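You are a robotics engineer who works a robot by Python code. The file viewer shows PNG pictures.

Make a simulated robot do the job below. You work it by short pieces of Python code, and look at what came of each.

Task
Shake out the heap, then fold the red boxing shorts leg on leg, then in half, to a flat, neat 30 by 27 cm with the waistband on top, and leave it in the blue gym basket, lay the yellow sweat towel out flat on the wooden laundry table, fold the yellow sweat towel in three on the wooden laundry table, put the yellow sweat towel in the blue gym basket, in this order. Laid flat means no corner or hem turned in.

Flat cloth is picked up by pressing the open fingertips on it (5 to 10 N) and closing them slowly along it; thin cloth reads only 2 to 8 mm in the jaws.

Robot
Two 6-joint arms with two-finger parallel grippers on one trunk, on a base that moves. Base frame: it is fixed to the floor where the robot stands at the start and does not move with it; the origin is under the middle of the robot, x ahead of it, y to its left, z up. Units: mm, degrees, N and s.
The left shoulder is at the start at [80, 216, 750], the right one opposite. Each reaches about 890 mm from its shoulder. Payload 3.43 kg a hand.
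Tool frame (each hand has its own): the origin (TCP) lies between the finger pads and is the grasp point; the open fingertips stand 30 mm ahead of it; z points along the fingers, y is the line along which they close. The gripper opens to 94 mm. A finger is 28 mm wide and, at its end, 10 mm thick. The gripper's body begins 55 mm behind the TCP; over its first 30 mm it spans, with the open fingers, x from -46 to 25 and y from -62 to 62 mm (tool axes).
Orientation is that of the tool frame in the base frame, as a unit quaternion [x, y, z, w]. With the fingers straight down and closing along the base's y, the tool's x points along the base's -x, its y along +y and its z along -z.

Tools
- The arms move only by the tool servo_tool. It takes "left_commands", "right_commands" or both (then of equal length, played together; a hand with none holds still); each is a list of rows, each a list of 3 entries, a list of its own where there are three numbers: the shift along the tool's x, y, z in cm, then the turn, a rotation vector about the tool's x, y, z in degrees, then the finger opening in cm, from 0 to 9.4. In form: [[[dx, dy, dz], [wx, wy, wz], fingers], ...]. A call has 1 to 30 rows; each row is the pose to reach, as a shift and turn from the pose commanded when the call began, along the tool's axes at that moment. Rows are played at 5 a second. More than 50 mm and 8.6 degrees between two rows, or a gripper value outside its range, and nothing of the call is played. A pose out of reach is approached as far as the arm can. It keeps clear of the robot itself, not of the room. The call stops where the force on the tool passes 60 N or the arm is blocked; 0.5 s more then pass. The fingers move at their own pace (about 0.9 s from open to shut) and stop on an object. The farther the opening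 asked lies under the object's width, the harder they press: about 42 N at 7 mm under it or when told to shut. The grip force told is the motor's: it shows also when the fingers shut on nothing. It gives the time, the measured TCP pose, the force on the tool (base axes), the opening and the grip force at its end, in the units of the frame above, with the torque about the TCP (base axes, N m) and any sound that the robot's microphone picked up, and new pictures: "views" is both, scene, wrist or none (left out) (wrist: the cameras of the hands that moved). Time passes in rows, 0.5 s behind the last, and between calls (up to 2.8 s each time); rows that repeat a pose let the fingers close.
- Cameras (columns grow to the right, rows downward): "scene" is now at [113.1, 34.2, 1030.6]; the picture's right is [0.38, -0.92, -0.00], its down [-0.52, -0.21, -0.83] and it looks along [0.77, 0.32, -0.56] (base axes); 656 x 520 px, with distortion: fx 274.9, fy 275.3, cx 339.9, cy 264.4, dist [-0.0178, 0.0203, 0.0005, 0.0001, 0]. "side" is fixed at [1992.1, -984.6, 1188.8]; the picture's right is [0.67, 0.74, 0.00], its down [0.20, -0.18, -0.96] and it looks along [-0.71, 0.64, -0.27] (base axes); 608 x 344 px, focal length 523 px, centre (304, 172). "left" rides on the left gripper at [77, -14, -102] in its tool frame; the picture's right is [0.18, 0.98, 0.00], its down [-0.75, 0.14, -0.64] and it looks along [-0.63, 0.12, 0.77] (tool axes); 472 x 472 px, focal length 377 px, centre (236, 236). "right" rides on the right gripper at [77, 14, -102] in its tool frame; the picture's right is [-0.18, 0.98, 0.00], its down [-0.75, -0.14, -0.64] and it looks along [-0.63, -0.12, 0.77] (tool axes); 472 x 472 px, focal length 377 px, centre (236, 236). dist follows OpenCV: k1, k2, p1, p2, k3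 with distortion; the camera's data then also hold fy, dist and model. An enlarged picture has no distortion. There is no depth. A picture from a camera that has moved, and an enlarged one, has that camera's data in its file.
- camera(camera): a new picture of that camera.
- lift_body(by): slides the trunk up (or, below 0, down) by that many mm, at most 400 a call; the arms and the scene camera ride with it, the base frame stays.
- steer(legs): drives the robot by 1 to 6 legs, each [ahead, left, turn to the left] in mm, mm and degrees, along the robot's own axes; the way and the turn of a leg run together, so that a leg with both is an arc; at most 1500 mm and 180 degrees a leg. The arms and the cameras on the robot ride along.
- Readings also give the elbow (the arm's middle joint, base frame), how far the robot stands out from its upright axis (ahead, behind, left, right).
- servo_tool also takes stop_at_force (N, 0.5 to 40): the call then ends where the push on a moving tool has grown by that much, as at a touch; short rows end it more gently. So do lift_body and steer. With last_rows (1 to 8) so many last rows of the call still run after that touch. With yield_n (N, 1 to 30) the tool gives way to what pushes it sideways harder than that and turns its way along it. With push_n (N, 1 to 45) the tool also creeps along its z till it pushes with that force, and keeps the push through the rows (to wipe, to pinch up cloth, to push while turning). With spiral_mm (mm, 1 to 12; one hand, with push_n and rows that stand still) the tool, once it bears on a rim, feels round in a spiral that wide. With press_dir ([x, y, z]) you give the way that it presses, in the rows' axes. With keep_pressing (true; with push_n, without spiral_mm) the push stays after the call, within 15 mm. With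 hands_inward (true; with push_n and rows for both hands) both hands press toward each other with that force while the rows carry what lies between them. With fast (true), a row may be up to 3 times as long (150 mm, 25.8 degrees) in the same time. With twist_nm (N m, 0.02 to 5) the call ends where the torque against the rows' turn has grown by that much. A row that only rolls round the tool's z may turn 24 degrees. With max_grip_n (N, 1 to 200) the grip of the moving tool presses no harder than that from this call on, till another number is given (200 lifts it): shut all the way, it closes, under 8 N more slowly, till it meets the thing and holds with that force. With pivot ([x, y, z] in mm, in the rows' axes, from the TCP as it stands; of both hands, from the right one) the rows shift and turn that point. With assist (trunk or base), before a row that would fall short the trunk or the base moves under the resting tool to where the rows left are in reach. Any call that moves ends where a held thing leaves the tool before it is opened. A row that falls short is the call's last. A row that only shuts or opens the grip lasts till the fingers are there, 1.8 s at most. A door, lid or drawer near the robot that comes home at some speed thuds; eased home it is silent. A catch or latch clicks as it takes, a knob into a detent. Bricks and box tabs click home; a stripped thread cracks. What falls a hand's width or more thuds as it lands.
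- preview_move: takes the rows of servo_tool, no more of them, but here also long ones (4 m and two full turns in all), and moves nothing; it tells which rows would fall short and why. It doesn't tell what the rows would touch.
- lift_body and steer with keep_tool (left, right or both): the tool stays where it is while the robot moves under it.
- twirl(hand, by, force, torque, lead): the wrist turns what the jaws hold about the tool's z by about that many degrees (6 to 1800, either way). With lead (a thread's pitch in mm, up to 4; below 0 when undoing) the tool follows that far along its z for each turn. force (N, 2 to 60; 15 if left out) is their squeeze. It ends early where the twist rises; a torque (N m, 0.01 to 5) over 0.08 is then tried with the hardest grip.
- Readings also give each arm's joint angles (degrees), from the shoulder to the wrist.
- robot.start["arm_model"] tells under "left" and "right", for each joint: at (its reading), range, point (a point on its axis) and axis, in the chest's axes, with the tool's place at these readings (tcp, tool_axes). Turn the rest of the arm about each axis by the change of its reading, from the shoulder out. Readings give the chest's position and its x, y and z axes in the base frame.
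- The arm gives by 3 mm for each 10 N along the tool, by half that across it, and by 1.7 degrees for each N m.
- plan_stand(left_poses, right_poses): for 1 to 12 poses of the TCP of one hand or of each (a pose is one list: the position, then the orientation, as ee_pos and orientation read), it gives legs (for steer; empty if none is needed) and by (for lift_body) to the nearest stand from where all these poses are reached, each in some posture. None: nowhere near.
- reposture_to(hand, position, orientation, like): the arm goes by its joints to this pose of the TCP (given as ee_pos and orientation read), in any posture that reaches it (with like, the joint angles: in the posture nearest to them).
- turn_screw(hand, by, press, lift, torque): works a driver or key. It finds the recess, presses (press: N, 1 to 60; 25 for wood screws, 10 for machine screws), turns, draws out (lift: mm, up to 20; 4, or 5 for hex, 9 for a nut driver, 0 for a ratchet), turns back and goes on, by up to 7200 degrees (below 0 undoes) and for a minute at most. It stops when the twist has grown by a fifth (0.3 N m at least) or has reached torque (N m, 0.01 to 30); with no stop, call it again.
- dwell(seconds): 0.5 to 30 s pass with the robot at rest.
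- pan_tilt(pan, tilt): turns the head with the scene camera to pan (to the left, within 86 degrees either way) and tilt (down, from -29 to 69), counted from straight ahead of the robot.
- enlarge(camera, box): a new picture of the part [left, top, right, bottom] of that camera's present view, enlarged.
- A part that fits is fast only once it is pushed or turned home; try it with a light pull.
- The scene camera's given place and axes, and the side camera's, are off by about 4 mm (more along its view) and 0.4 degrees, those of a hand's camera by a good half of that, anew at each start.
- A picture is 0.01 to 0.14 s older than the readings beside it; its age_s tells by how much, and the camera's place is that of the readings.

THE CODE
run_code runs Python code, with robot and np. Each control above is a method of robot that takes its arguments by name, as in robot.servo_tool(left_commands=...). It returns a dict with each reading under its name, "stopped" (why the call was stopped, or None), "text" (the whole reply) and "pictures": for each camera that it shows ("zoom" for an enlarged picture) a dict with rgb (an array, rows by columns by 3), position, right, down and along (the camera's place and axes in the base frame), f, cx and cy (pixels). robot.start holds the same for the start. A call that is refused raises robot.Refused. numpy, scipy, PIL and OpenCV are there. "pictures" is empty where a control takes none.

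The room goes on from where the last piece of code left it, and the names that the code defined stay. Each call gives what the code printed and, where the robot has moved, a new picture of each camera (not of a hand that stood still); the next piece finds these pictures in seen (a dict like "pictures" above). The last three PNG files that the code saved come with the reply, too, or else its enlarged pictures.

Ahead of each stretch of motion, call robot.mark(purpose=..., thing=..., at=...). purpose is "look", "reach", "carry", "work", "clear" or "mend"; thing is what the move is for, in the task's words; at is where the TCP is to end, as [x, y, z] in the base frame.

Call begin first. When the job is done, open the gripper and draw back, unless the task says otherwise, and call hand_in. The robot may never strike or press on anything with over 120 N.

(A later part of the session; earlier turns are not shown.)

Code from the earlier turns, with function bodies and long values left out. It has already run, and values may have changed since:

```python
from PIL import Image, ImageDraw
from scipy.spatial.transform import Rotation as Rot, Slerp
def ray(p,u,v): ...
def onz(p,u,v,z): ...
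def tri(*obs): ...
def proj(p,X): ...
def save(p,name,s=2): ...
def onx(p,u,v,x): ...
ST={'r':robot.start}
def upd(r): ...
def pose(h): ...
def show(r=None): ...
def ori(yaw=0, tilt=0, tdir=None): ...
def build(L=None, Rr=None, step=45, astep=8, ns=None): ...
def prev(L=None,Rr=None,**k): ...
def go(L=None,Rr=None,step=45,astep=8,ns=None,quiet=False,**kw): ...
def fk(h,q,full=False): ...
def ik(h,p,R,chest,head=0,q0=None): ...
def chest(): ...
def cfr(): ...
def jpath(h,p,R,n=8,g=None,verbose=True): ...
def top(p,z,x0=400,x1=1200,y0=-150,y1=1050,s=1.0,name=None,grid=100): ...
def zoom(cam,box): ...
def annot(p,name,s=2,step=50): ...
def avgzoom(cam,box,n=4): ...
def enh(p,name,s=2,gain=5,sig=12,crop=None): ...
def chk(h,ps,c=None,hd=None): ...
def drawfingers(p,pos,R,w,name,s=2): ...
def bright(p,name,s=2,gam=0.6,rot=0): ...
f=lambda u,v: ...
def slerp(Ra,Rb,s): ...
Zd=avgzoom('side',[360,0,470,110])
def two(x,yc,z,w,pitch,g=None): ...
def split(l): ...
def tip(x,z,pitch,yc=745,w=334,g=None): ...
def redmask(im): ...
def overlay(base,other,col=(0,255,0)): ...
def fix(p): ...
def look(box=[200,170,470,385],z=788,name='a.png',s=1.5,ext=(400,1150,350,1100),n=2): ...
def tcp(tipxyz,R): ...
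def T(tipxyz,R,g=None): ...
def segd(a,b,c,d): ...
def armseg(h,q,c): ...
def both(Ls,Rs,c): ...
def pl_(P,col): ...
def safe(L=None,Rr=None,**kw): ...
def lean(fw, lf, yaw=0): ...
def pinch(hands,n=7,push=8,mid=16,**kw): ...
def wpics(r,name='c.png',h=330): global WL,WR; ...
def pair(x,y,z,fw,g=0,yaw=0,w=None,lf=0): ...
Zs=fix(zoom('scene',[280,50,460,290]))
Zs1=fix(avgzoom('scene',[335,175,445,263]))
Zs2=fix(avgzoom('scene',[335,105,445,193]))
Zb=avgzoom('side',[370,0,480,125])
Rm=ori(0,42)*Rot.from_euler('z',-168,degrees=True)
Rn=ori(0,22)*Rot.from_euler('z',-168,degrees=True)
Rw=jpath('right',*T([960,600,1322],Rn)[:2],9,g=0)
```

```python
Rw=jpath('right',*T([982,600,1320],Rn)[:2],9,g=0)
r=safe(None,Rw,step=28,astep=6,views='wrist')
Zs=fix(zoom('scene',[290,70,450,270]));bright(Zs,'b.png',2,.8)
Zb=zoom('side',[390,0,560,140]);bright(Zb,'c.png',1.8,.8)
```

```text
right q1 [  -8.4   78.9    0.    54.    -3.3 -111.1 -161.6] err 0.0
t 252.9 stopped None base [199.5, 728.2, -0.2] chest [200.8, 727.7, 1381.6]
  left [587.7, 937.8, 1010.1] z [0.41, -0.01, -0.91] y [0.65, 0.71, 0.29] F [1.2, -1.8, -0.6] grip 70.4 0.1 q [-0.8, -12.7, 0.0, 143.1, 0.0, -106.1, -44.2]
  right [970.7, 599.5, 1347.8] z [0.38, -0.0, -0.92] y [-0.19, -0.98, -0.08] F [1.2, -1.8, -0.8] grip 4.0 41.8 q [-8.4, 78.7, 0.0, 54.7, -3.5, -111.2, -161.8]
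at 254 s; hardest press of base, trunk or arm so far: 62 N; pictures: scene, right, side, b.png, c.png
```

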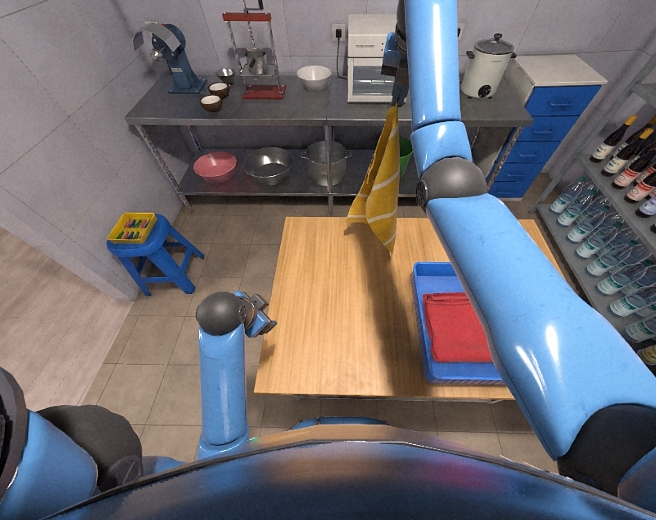

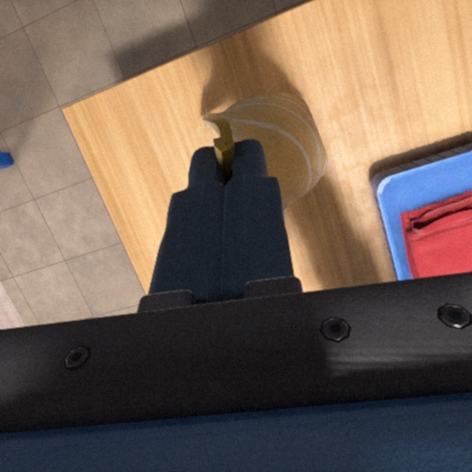

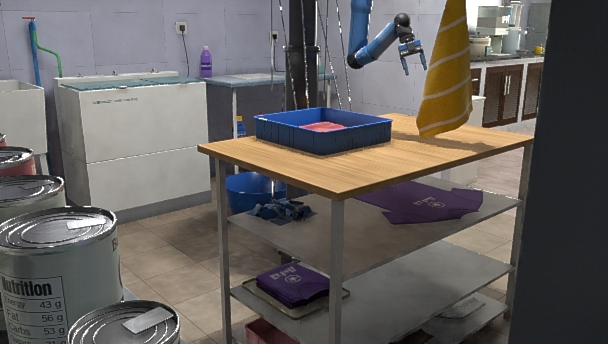

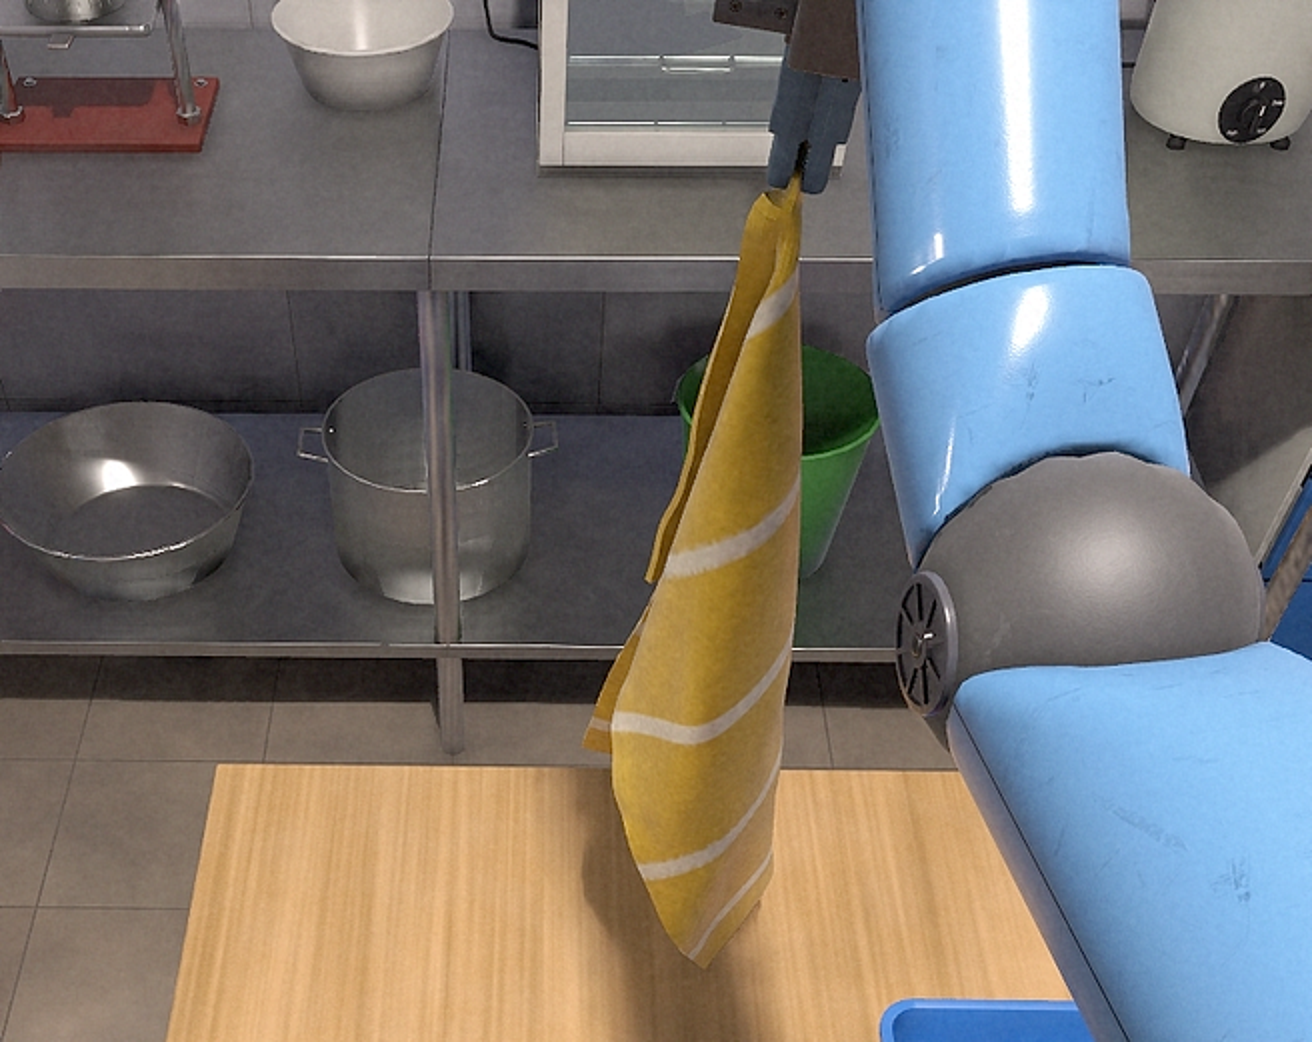

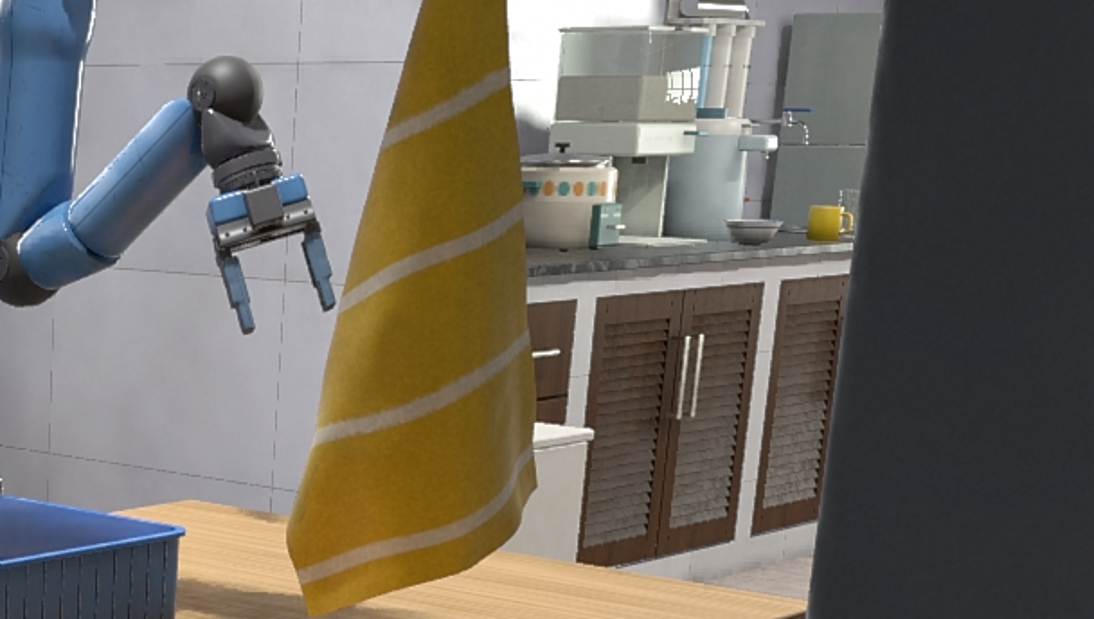

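```python
Zs=fix(zoom('scene',[290,70,450,270]));bright(Zs,'b.png',2,.8)
o,d=ray(Zs,650/2,582/2);A_=np.array([982,600,1320.])
for x in range(900,1061,20):
    P=o+d*(x-o[0])/d[0];print(P.round(),round(np.linalg.norm(P-A_)))
print(onx(Zs,800/2,190/2,975))
Rg=ori(-50,78);tz=Rg.apply([0,0,1]);B0=np.array([975,668,1075.])
pre=B0-135*tz
P=jpath('left',pre,Rg,12,g=70);chk('left',[(B0,Rg)])
print([e[0].round().tolist() for e in P[::2]])
```

```text
[ 900.  658. 1157.] 191
[ 920.  656. 1141.] 197
[ 940.  653. 1126.] 206
[ 960.  651. 1110.] 218
[ 980.  648. 1094.] 231
[1000.  646. 1078.] 247
[1020.  644. 1062.] 265
[1040.  641. 1046.] 283
[1060.  639. 1030.] 303
[ 975.   598.6 1313.5]
left q1 [ -2.2  22.3   0.   89.7  58.6 -57.8 -54. ] err 0.0
left [ 975.  668. 1075.] q [-11.9  39.2   0.   56.1  65.  -41.5 -67.3] err 0.0
[[618.0, 919.0, 1006.0], [675.0, 882.0, 1004.0], [728.0, 846.0, 1012.0], [777.0, 815.0, 1030.0], [823.0, 790.0, 1055.0], [868.0, 774.0, 1086.0]]
at 257 s; hardest press of base, trunk or arm so far: 62 N; pictures: b.png
```

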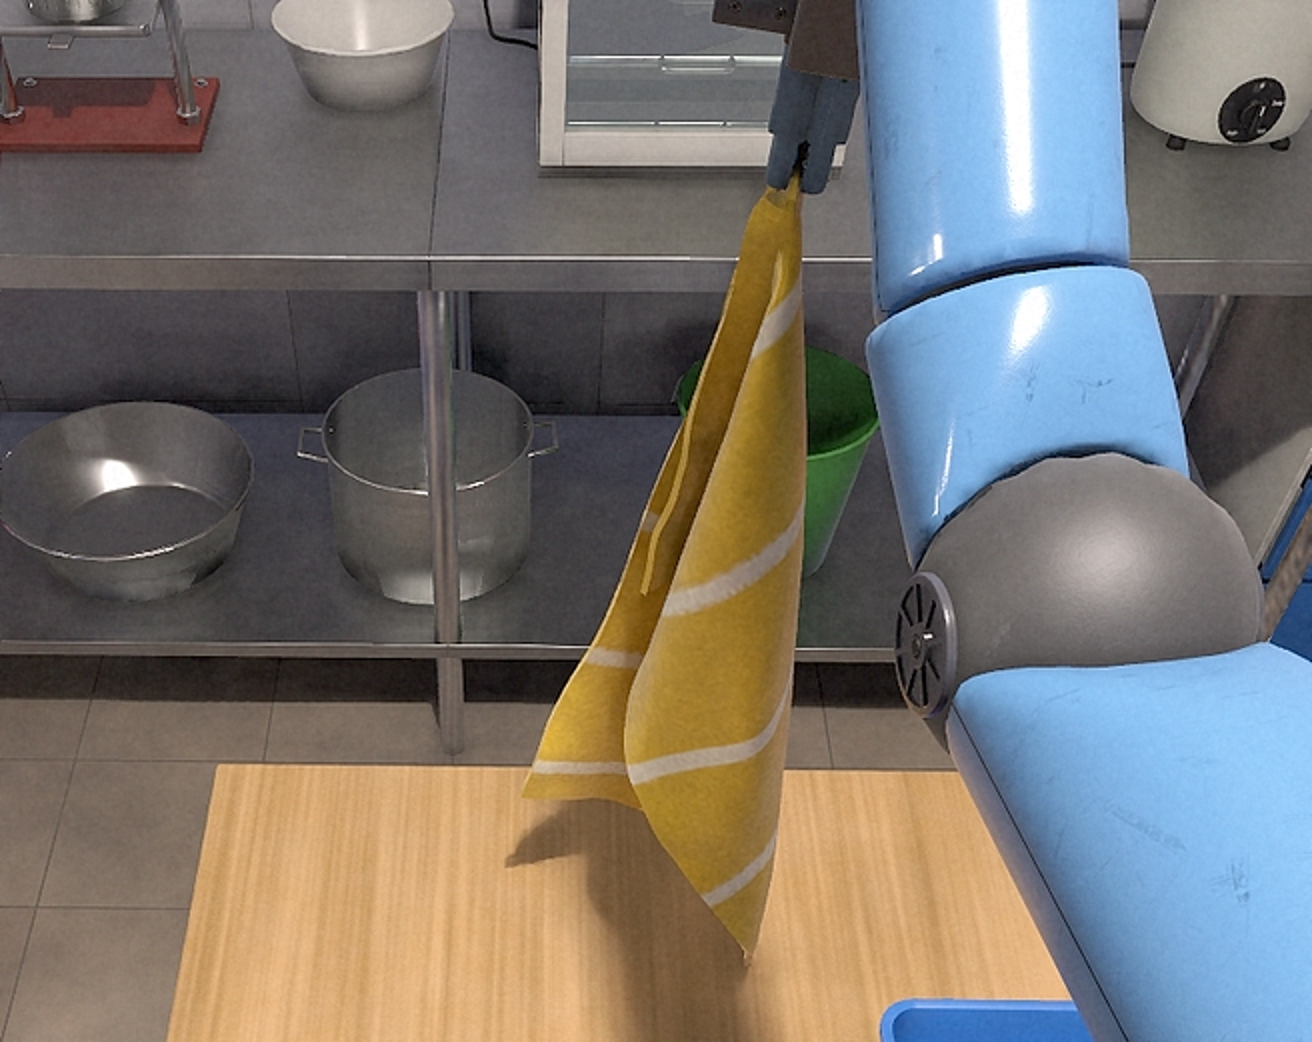

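```python
show()
Zs=avgzoom('scene',[290,70,450,270]);Image.fromarray(Zs['rgb']).save('a.png');print(Zs['rgb'].shape)
Sd=robot.camera(camera='side')['pictures']['side']
c=proj(Sd,[[1000,640,1070]])[0];print(c)
Zd=avgzoom('side',[c[0]-60,c[1]-75,c[0]+60,c[1]+85]);Image.fromarray(Zd['rgb']).save('b.png')
Lc=robot.camera(camera='left')['pictures']['left'];Image.fromarray(Lc['rgb']).resize((944,944)).save('c.png')
```

```text
t 252.9 stopped None base [199.5, 728.2, -0.2] chest [200.8, 727.7, 1381.6]
  left [587.7, 937.8, 1010.1] z [0.41, -0.01, -0.91] y [0.65, 0.71, 0.29] F [1.2, -1.8, -0.6] grip 70.4 0.1 q [-0.8, -12.7, 0.0, 143.1, 0.0, -106.1, -44.2]
  right [970.7, 599.5, 1347.8] z [0.38, -0.0, -0.92] y [-0.19, -0.98, -0.08] F [1.2, -1.8, -0.8] grip 4.0 41.8 q [-8.4, 78.7, 0.0, 54.7, -3.5, -111.2, -161.8]
(521, 656, 3)
[462.4  60.5]
Traceback (most recent call last):
  File "code77", line 5, in <module>
    Zd=avgzoom('side',[c[0]-60,c[1]-75,c[0]+60,c[1]+85]);Image.fromarray(Zd['rgb']).save('b.png')
  File "code13", line 3, in avgzoom
    ps=[zoom(cam,box) for _ in range(n)];p=dict(ps[0]);p['rgb']=np.mean([q['rgb'].astype(float) for q in ps],0).astype(np.uint8);return p
        ~~~~^^^^^^^^^
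  File "code12", line 3, in zoom
    return robot.enlarge(camera=cam,box=[int(b) for b in box])['pictures']['zoom']
           ~~~~~~~~~~~~~^^^^^^^^^^^^^^^^^^^^^^^^^^^^^^^^^^^^^^
Refused: -14 is not a number from 0 to 344
at 260 s; hardest press of base, trunk or arm so far: 62 N; pictures: a.png
```

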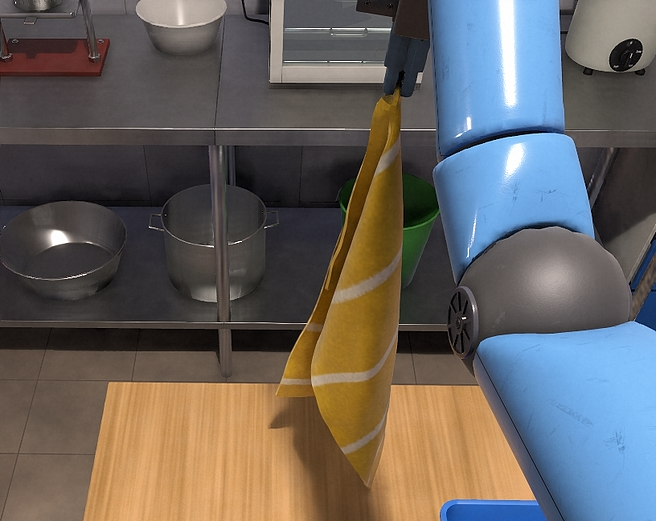

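```python
Z2=avgzoom('scene',[345,150,405,230],6);Image.fromarray(Z2['rgb']).resize((1312,1040),Image.BICUBIC).save('a.png')
Zd=avgzoom('side',[400,0,530,150],6);Image.fromarray(Zd['rgb']).resize((Zd['rgb'].shape[1]*2,Zd['rgb'].shape[0]*2),Image.BICUBIC).save('b.png')
Lc=robot.camera(camera='left')['pictures']['left'];Image.fromarray(Lc['rgb']).resize((944,944)).save('c.png')
print(Z2['rgb'].shape,Zd['rgb'].shape)
```

```text
(521, 656, 3) (344, 608, 3)
at 264 s; hardest press of base, trunk or arm so far: 62 N; pictures: a.png, b.png, c.png
```

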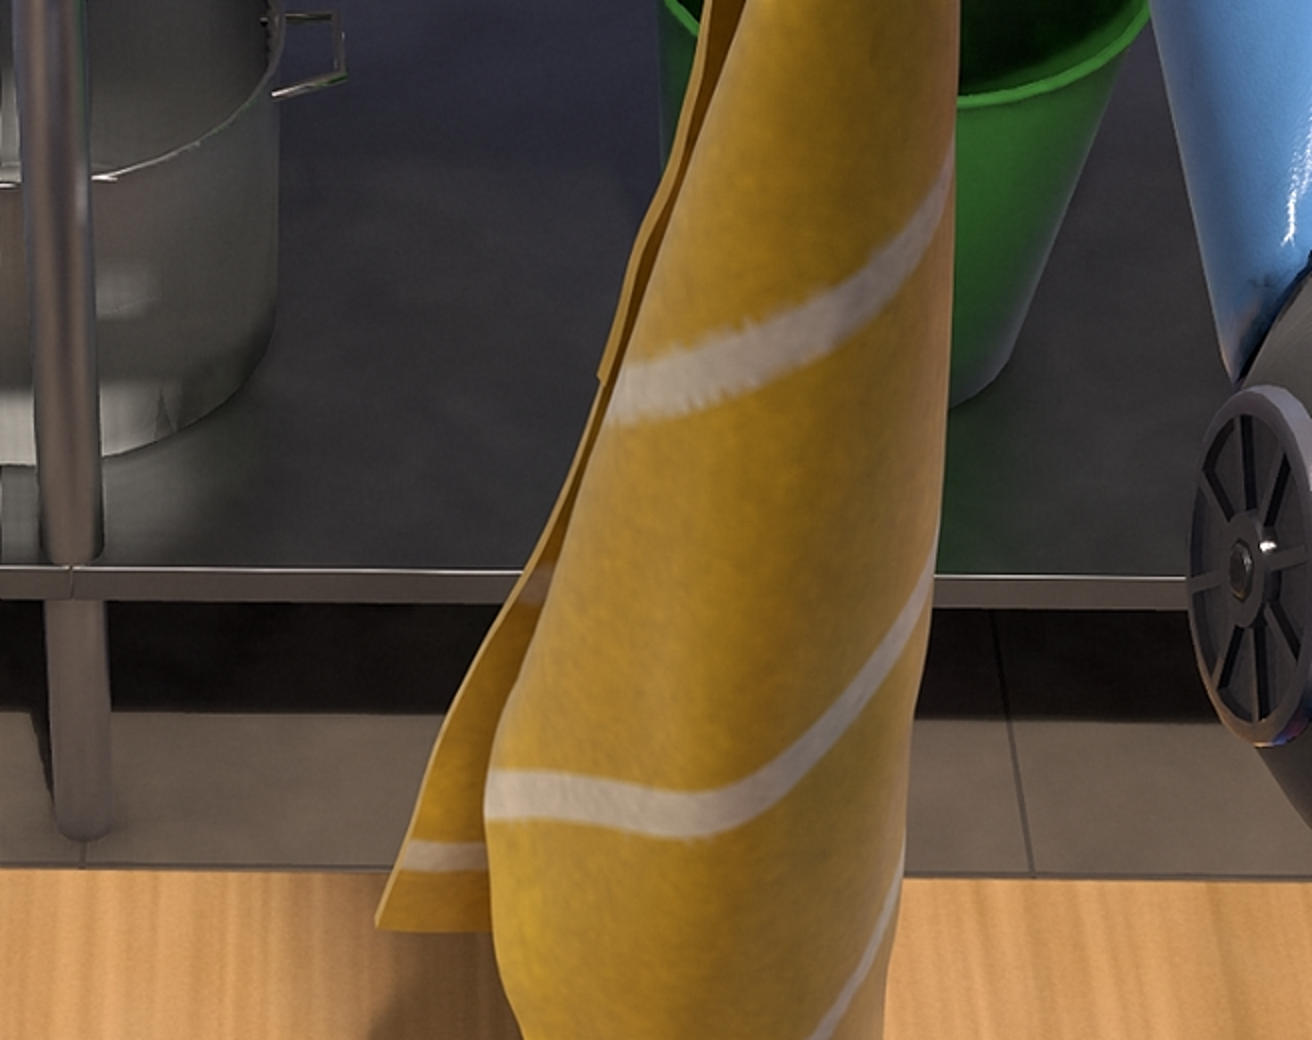

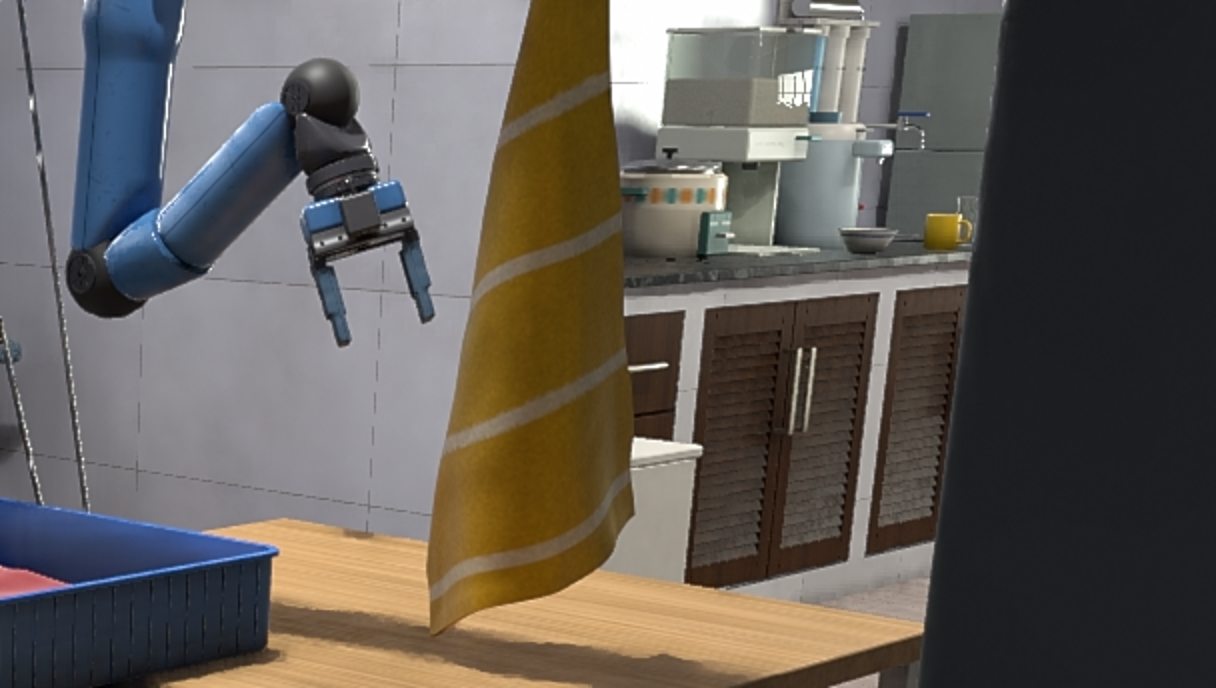

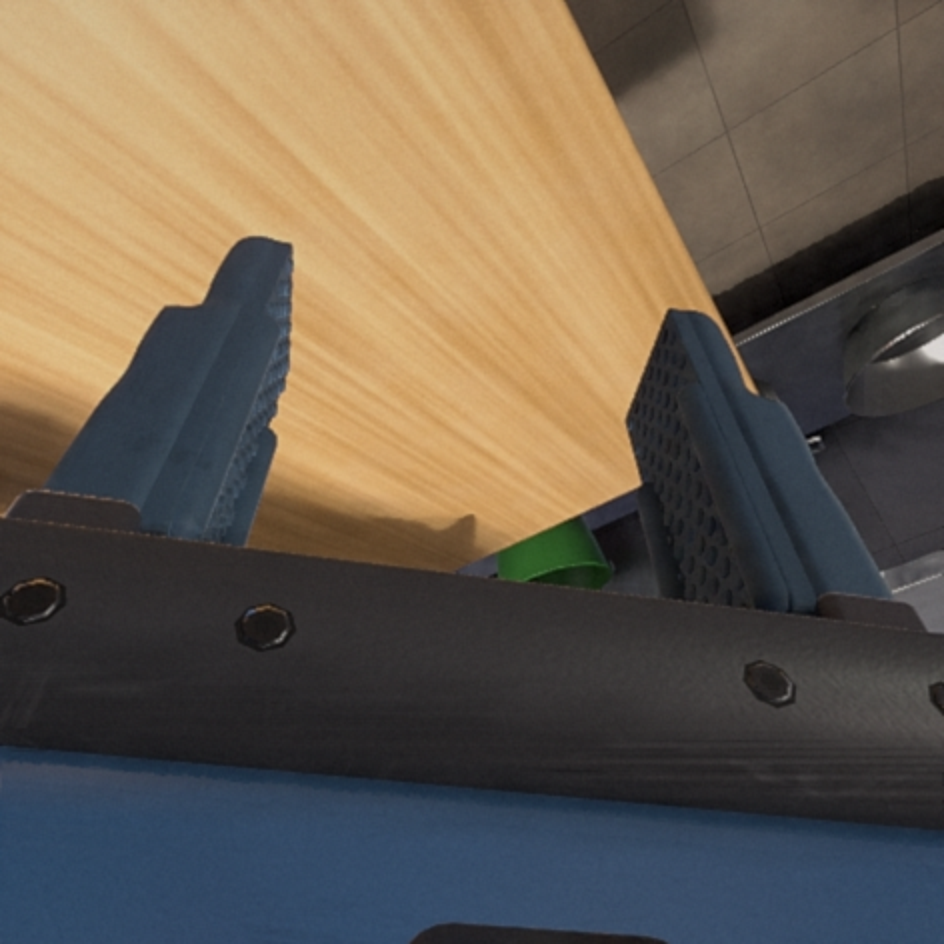

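```python
Z3=avgzoom('scene',[345,150,405,230],4)
print(np.abs(Z3['rgb'].astype(float)-Z2['rgb']).mean())
p=fix(Z2)
for x in (990,1005,1020,1040):print('B',onx(p,300,190,x).round(),'C',onx(p,189,462,x+50).round())
Ctri=tri((p,189,462),(Zd,634/2,514/2));print('C',Ctri)
am=robot.start['arm_model']['right'];print({k:(v if k!='joints' else [j['range'] for j in v]) for k,v in am.items()} if isinstance(am,dict) else am)
for yaw in(-50,-65,-80,-90):
  for tl in (65,78,90):
    c,hd=chest();q,e=ik('left',np.array([1015,660,1080.]),ori(yaw,tl),c,hd,np.array(ST['r']['left_joint angles']));print(yaw,tl,q.round(),round(e))
```

```text
10.05688716196183
B [ 990.  642. 1095.] C [1040.  685.  861.]
B [1005.  640. 1083.] C [1055.  684.  845.]
B [1020.  639. 1071.] C [1070.  683.  830.]
B [1040.  636. 1055.] C [1090.  682.  809.]
C (array([1017.5,  687.8,  887.9]), [2.7, 2.7])
{'at': [0.0, 122.3, 0.0, 21.5, -0.02, -115.14, 0.0], 'range': [[-107.0, 107.0], [-66.0, 124.0], [0.0, 0.0], [2.0, 147.0], [-164.0, 164.0], [-115.0, 115.0], [-172.0, 172.0]], 'point': [[79.8, -215.6, 102.1], [79.8, -215.6, 0.2], [171.7, -215.6, 58.4], [366.3, -215.7, 225.3], [456.2, -215.7, 285.4], [583.7, -215.7, 459.7], [617.3, -215.7, 398.3]], 'axis': [[0.0003, 0.0, -1.0], [-0.0001, -1.0, 0.0], [0.0, 0.0, 0.0], [-0.0001, -1.0, 0.0], [0.5904, 0.0, 0.8071], [-0.0003, -1.0, 0.0002], [0.4798, -0.0003, -0.8774]], 'slides': [False, False, False, False, False, False, False], 'tcp': [682.0, -215.7, 279.8], 'tool_axes': [[-0.8774, 0.0002, -0.4798], [0.0003, 1.0, -0.0002], [0.4798, -0.0003, -0.8774]]}
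-50 65 [-13.  53.   0.  39.  51. -45. -59.] 0
-50 78 [-12.  51.   0.  35.  76. -38. -81.] 0
-50 90 [ -12.   58.    0.   12.  113.  -42. -120.] 1
-65 65 [-10.  66.   0.  12.  67. -52. -86.] 13
-65 78 [  -9.   63.    0.   12.   85.  -52. -100.] 19
-65 90 [  -9.   60.    0.   12.  101.  -55. -111.] 32
-80 65 [ -8.  67.   0.  12.  66. -64. -92.] 48
-80 78 [  -7.   64.    0.   12.   81.  -65. -100.] 56
-80 90 [  -7.   61.    0.   12.   94.  -67. -107.] 68
-90 65 [ -8.  68.   0.  12.  65. -71. -95.] 73
-90 78 [  -7.   65.    0.   12.   79.  -72. -101.] 82
-90 90 [  -6.   62.    0.   12.   91.  -74. -105.] 94
at 265 s; hardest press of base, trunk or arm so far: 62 N; pictures: 372_zoom.png, 373_zoom.png, 374_zoom.png
```

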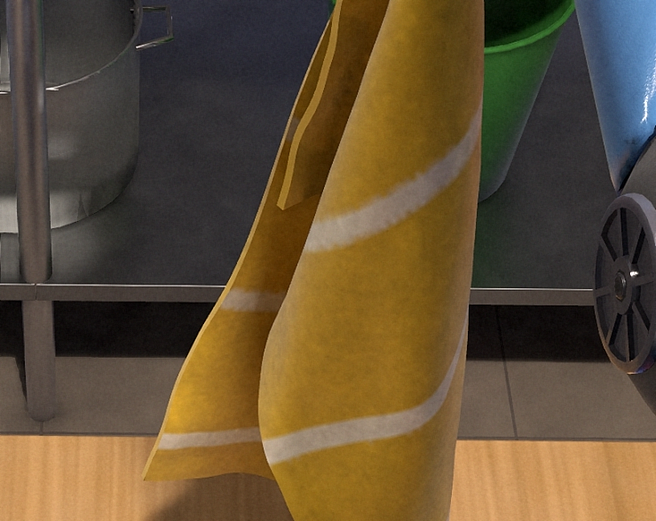

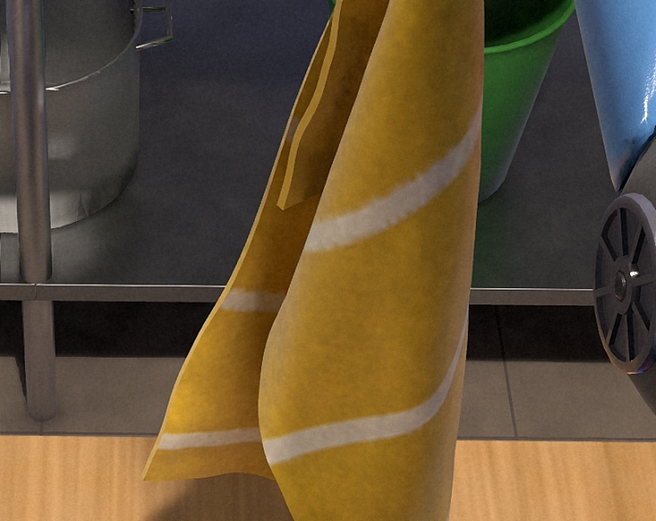

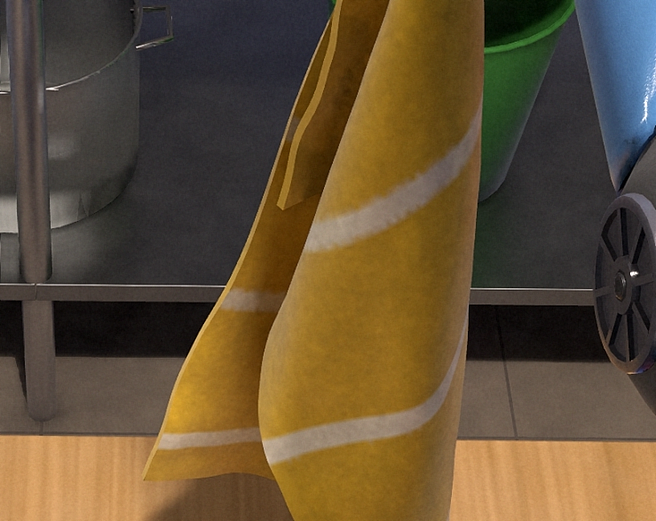

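```python
Zs=fix(avgzoom('scene',[290,70,450,270],2));Zd=avgzoom('side',[400,0,530,150],2)
Image.fromarray(Zs['rgb']).resize((1312,1042),Image.BICUBIC).save('a.png');Image.fromarray(Zd['rgb']).resize((1216,688),Image.BICUBIC).save('b.png')
```

```text
at 265 s; hardest press of base, trunk or arm so far: 62 N; pictures: a.png, b.png
```

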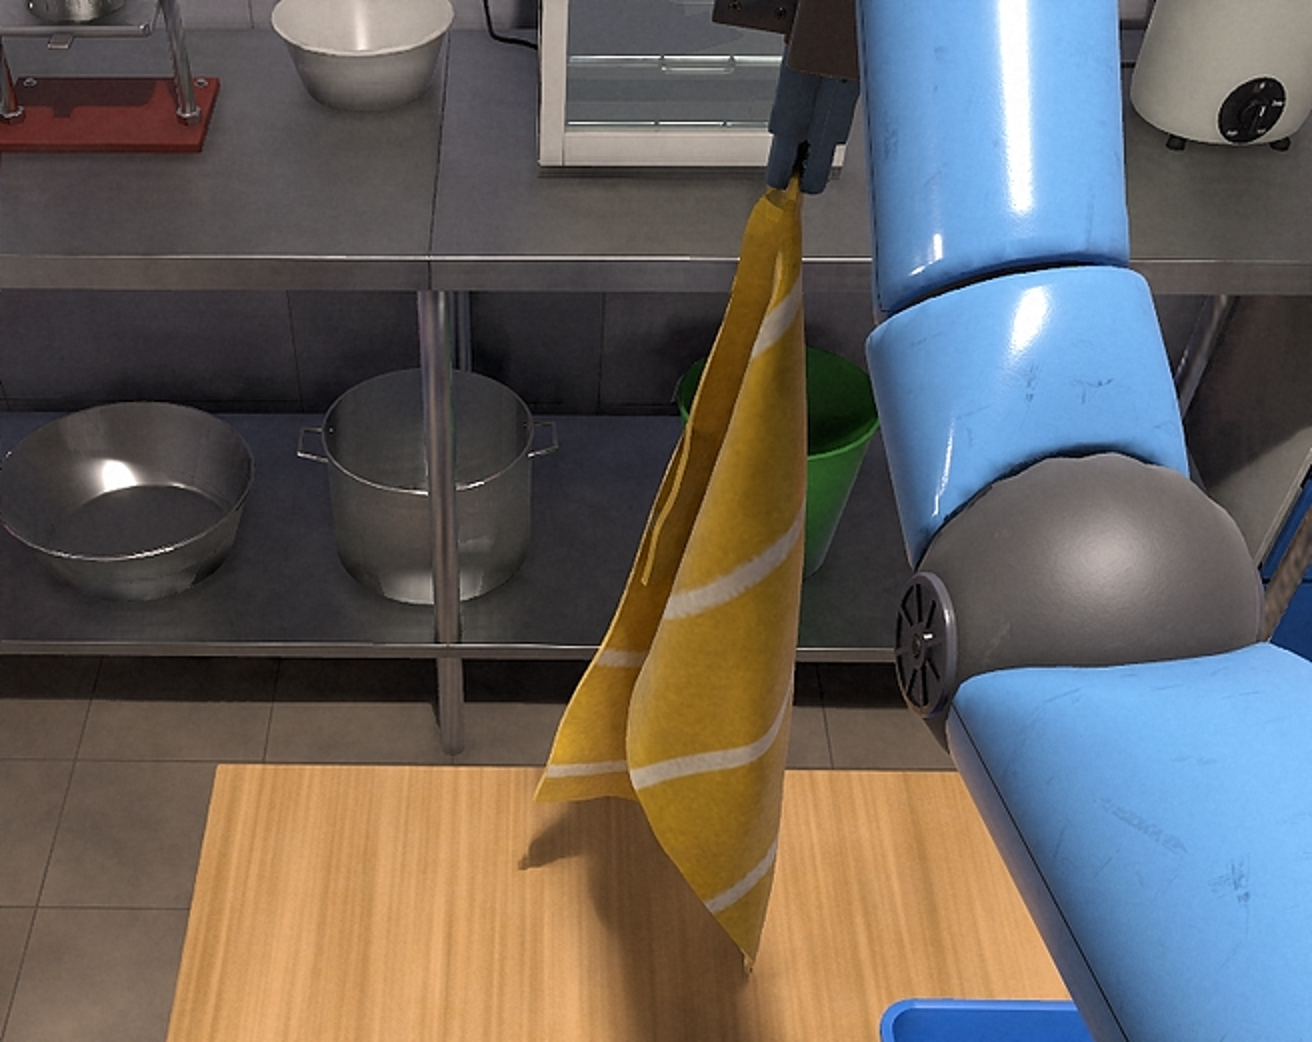

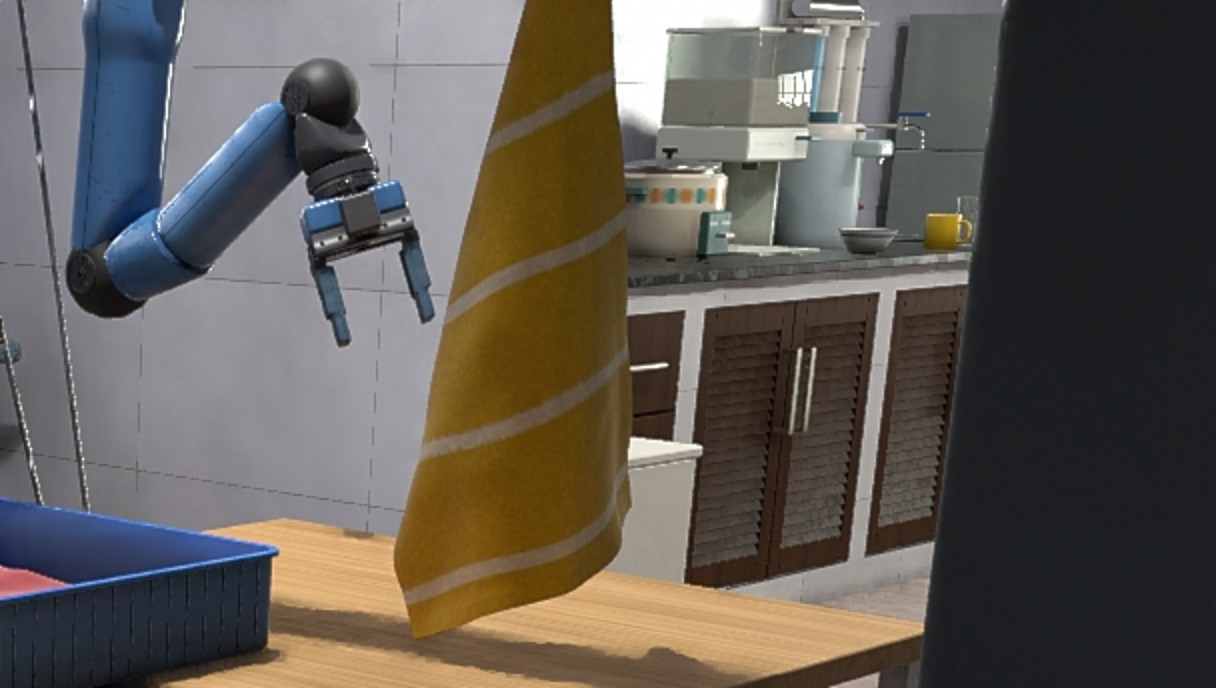

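```python
print('D',tri((Zs,750/2,966/2),(Zd,414/2,638/2)))
print('C',tri((Zs,537/2,800/2),(Zd,622/2,530/2)))
for x in (960,980,1000,1020):
    b=onx(Zs,644/2,583/2,x);print(b.round(),np.linalg.norm(b-[982,600,1320]).round())
```

```text
D (array([921. , 554.2, 796.2]), [2.4, 2.4])
C (array([1005.3,  707.3,  876.7]), [6.3, 6.3])
[ 960.  654. 1109.] 219.0
[ 980.  652. 1093.] 233.0
[1000.  649. 1077.] 249.0
[1020.  647. 1061.] 266.0
at 265 s; hardest press of base, trunk or arm so far: 62 N; pictures: none, as the robot has not moved
```

```python
Bp=np.array([1000,649,1050.])
Rg=ori(-45,78)
pre=Bp+[0,0,12]-Rg.apply([0,0,140])
print(pre)
P=jpath('left',pre,Rg,14,g=45)
pr,Rr_=pose('right')
RP=[(pr+[0,0,-28*min(1,(i+1)/3)],Rr_,0) for i in range(14)]
for e in P[::3]:print(e[0].round())
prev(P,RP,ns=[1]*14) if False else None
rows,ab=build(P,RP,45,8,None);print(len(rows['left']))
print(robot.preview_move(left_commands=rows['left'],right_commands=rows['right'])['text'])
```

```text
[ 903.2  745.8 1091.1]
left q1 [ -6.4  22.3   0.   87.5  53.1 -49.4 -50.3] err 0.0
[ 616.  922. 1006.]
[ 693.  871. 1004.]
[ 762.  821. 1018.]
[ 825.  780. 1044.]
[ 884.  752. 1079.]
14
every row is in reach
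at 265 s; hardest press of base, trunk or arm so far: 62 N; pictures: scene, side
```

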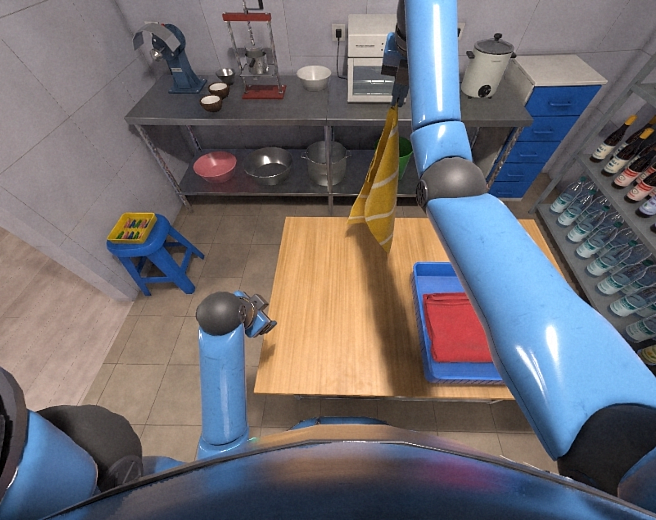

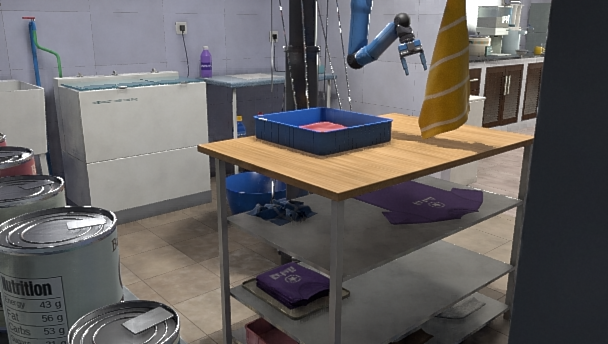

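```python
robot.mark(purpose='reach',thing='second corner of the yellow sweat towel',at=[int(v) for v in pre])
r=go(P,RP,views='both')
WL=r['pictures']['left'];Image.fromarray(WL['rgb']).resize((944,944),Image.BICUBIC).save('c.png')
Zs=fix(avgzoom('scene',[290,70,450,270],2));Image.fromarray(Zs['rgb']).resize((1312,1042),Image.BICUBIC).save('a.png')
```

```text
t 268.4 stopped None base [199.5, 728.2, -0.2] chest [200.6, 727.9, 1381.6]
  left [902.9, 746.3, 1091.8] z [0.69, -0.69, -0.21] y [0.7, 0.71, -0.0] F [1.1, -0.5, 0.2] grip 45.2 0.1 q [-6.5, 22.3, 0.0, 87.8, 52.7, -49.6, -49.7]
  right [970.9, 600.2, 1320.1] z [0.38, -0.0, -0.92] y [-0.19, -0.98, -0.08] F [2.6, 0.3, -0.9] grip 4.0 42.3 q [-8.4, 75.0, 0.0, 57.4, -3.5, -110.2, -161.7]
at 269 s; hardest press of base, trunk or arm so far: 62 N; pictures: scene, right, left, side, c.png, a.png
```

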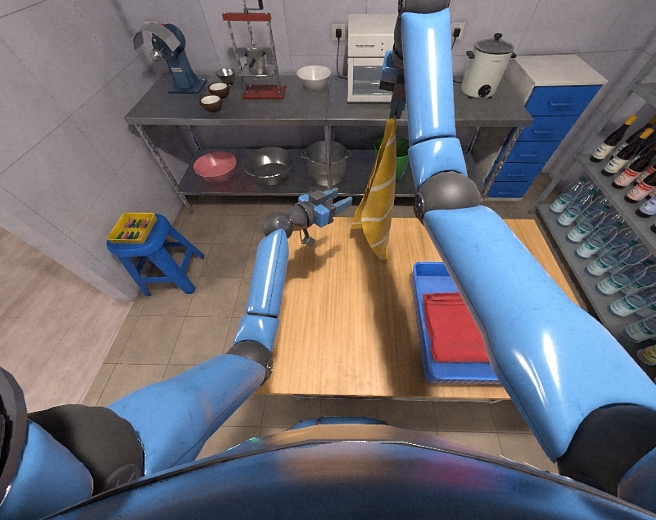

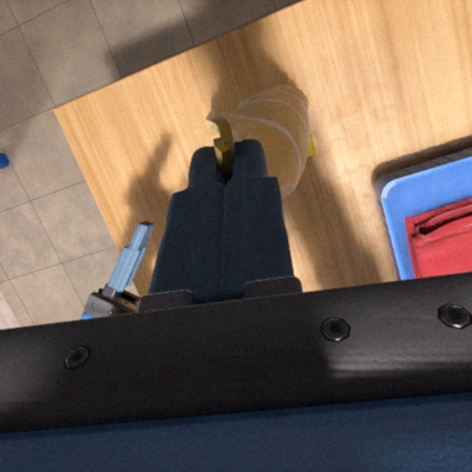

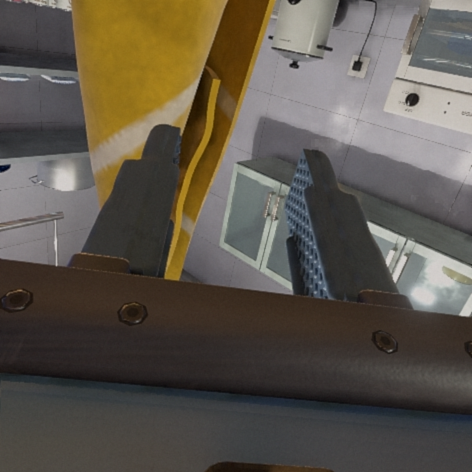

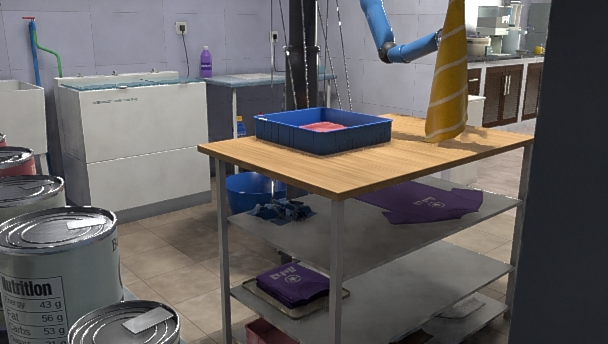

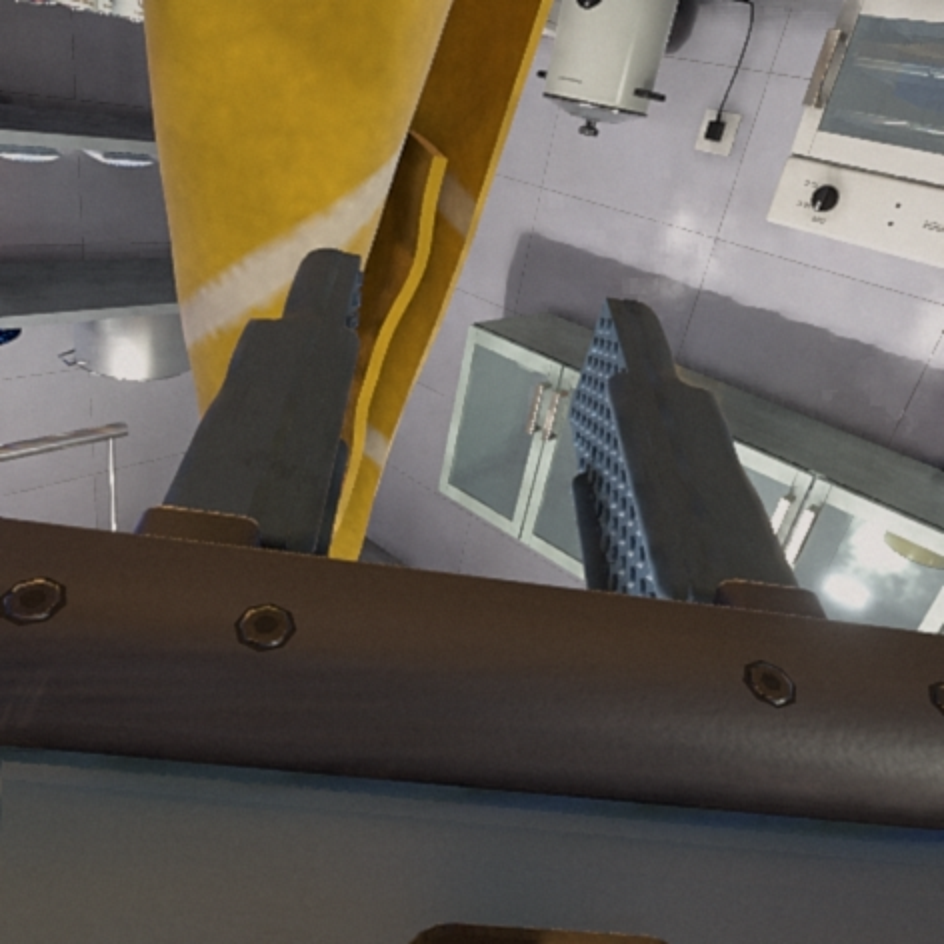

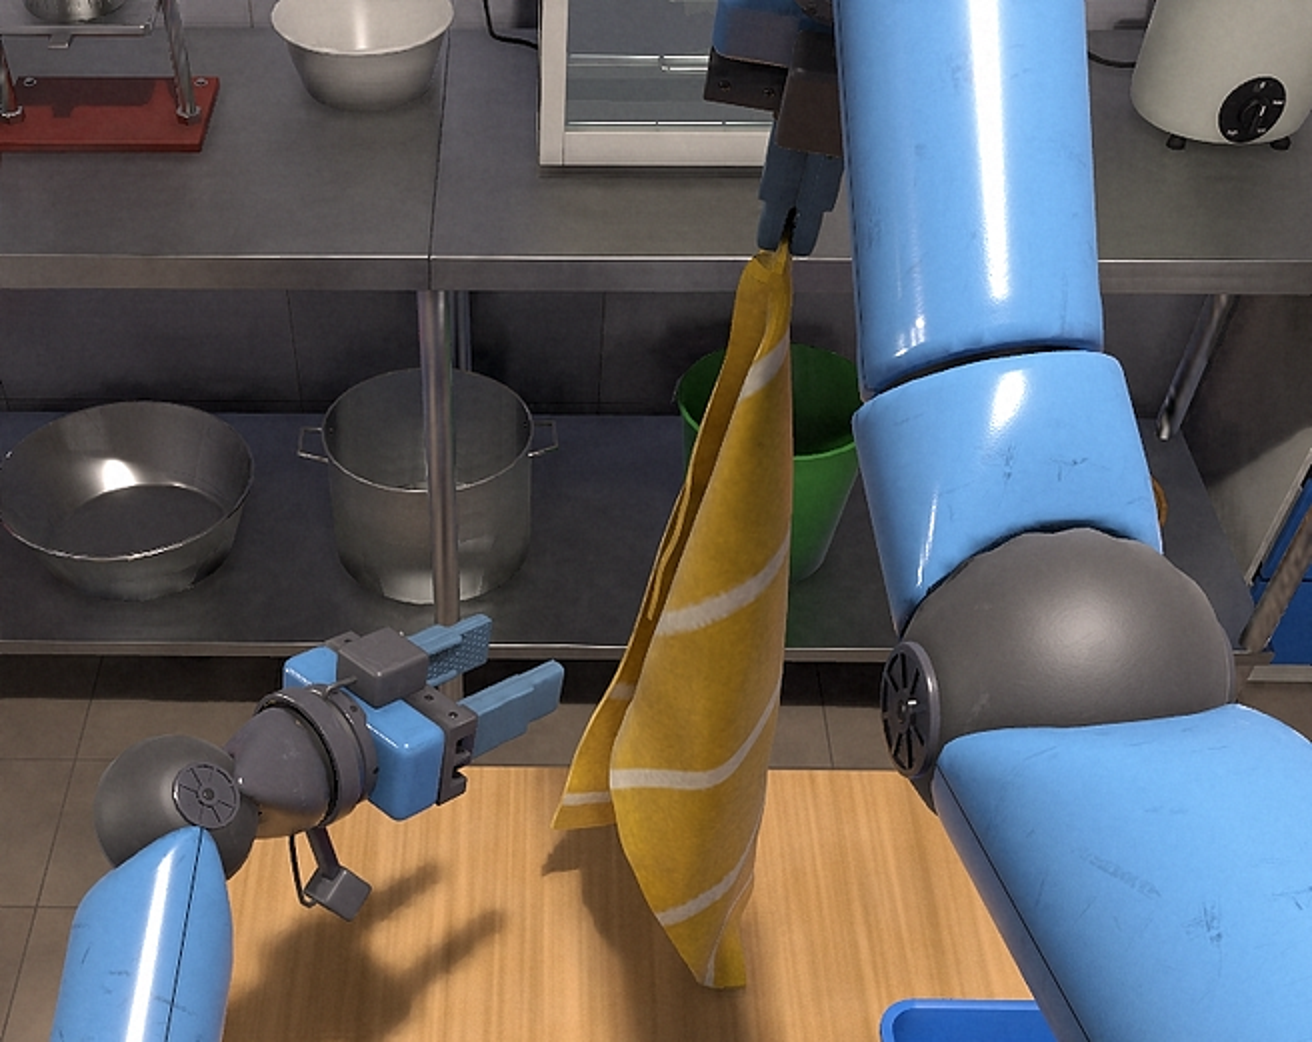

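```python
WL=avgzoom('left',[130,0,330,200],3);Image.fromarray(WL['rgb']).resize((944,944),Image.BICUBIC).save('c.png')
Z2=fix(avgzoom('scene',[345,160,405,230],4));Image.fromarray(Z2['rgb']).resize((1312,1042),Image.BICUBIC).save('a.png')
print(WL['rgb'].shape)
```

```text
(472, 472, 3)
at 272 s; hardest press of base, trunk or arm so far: 62 N; pictures: c.png, a.png
```

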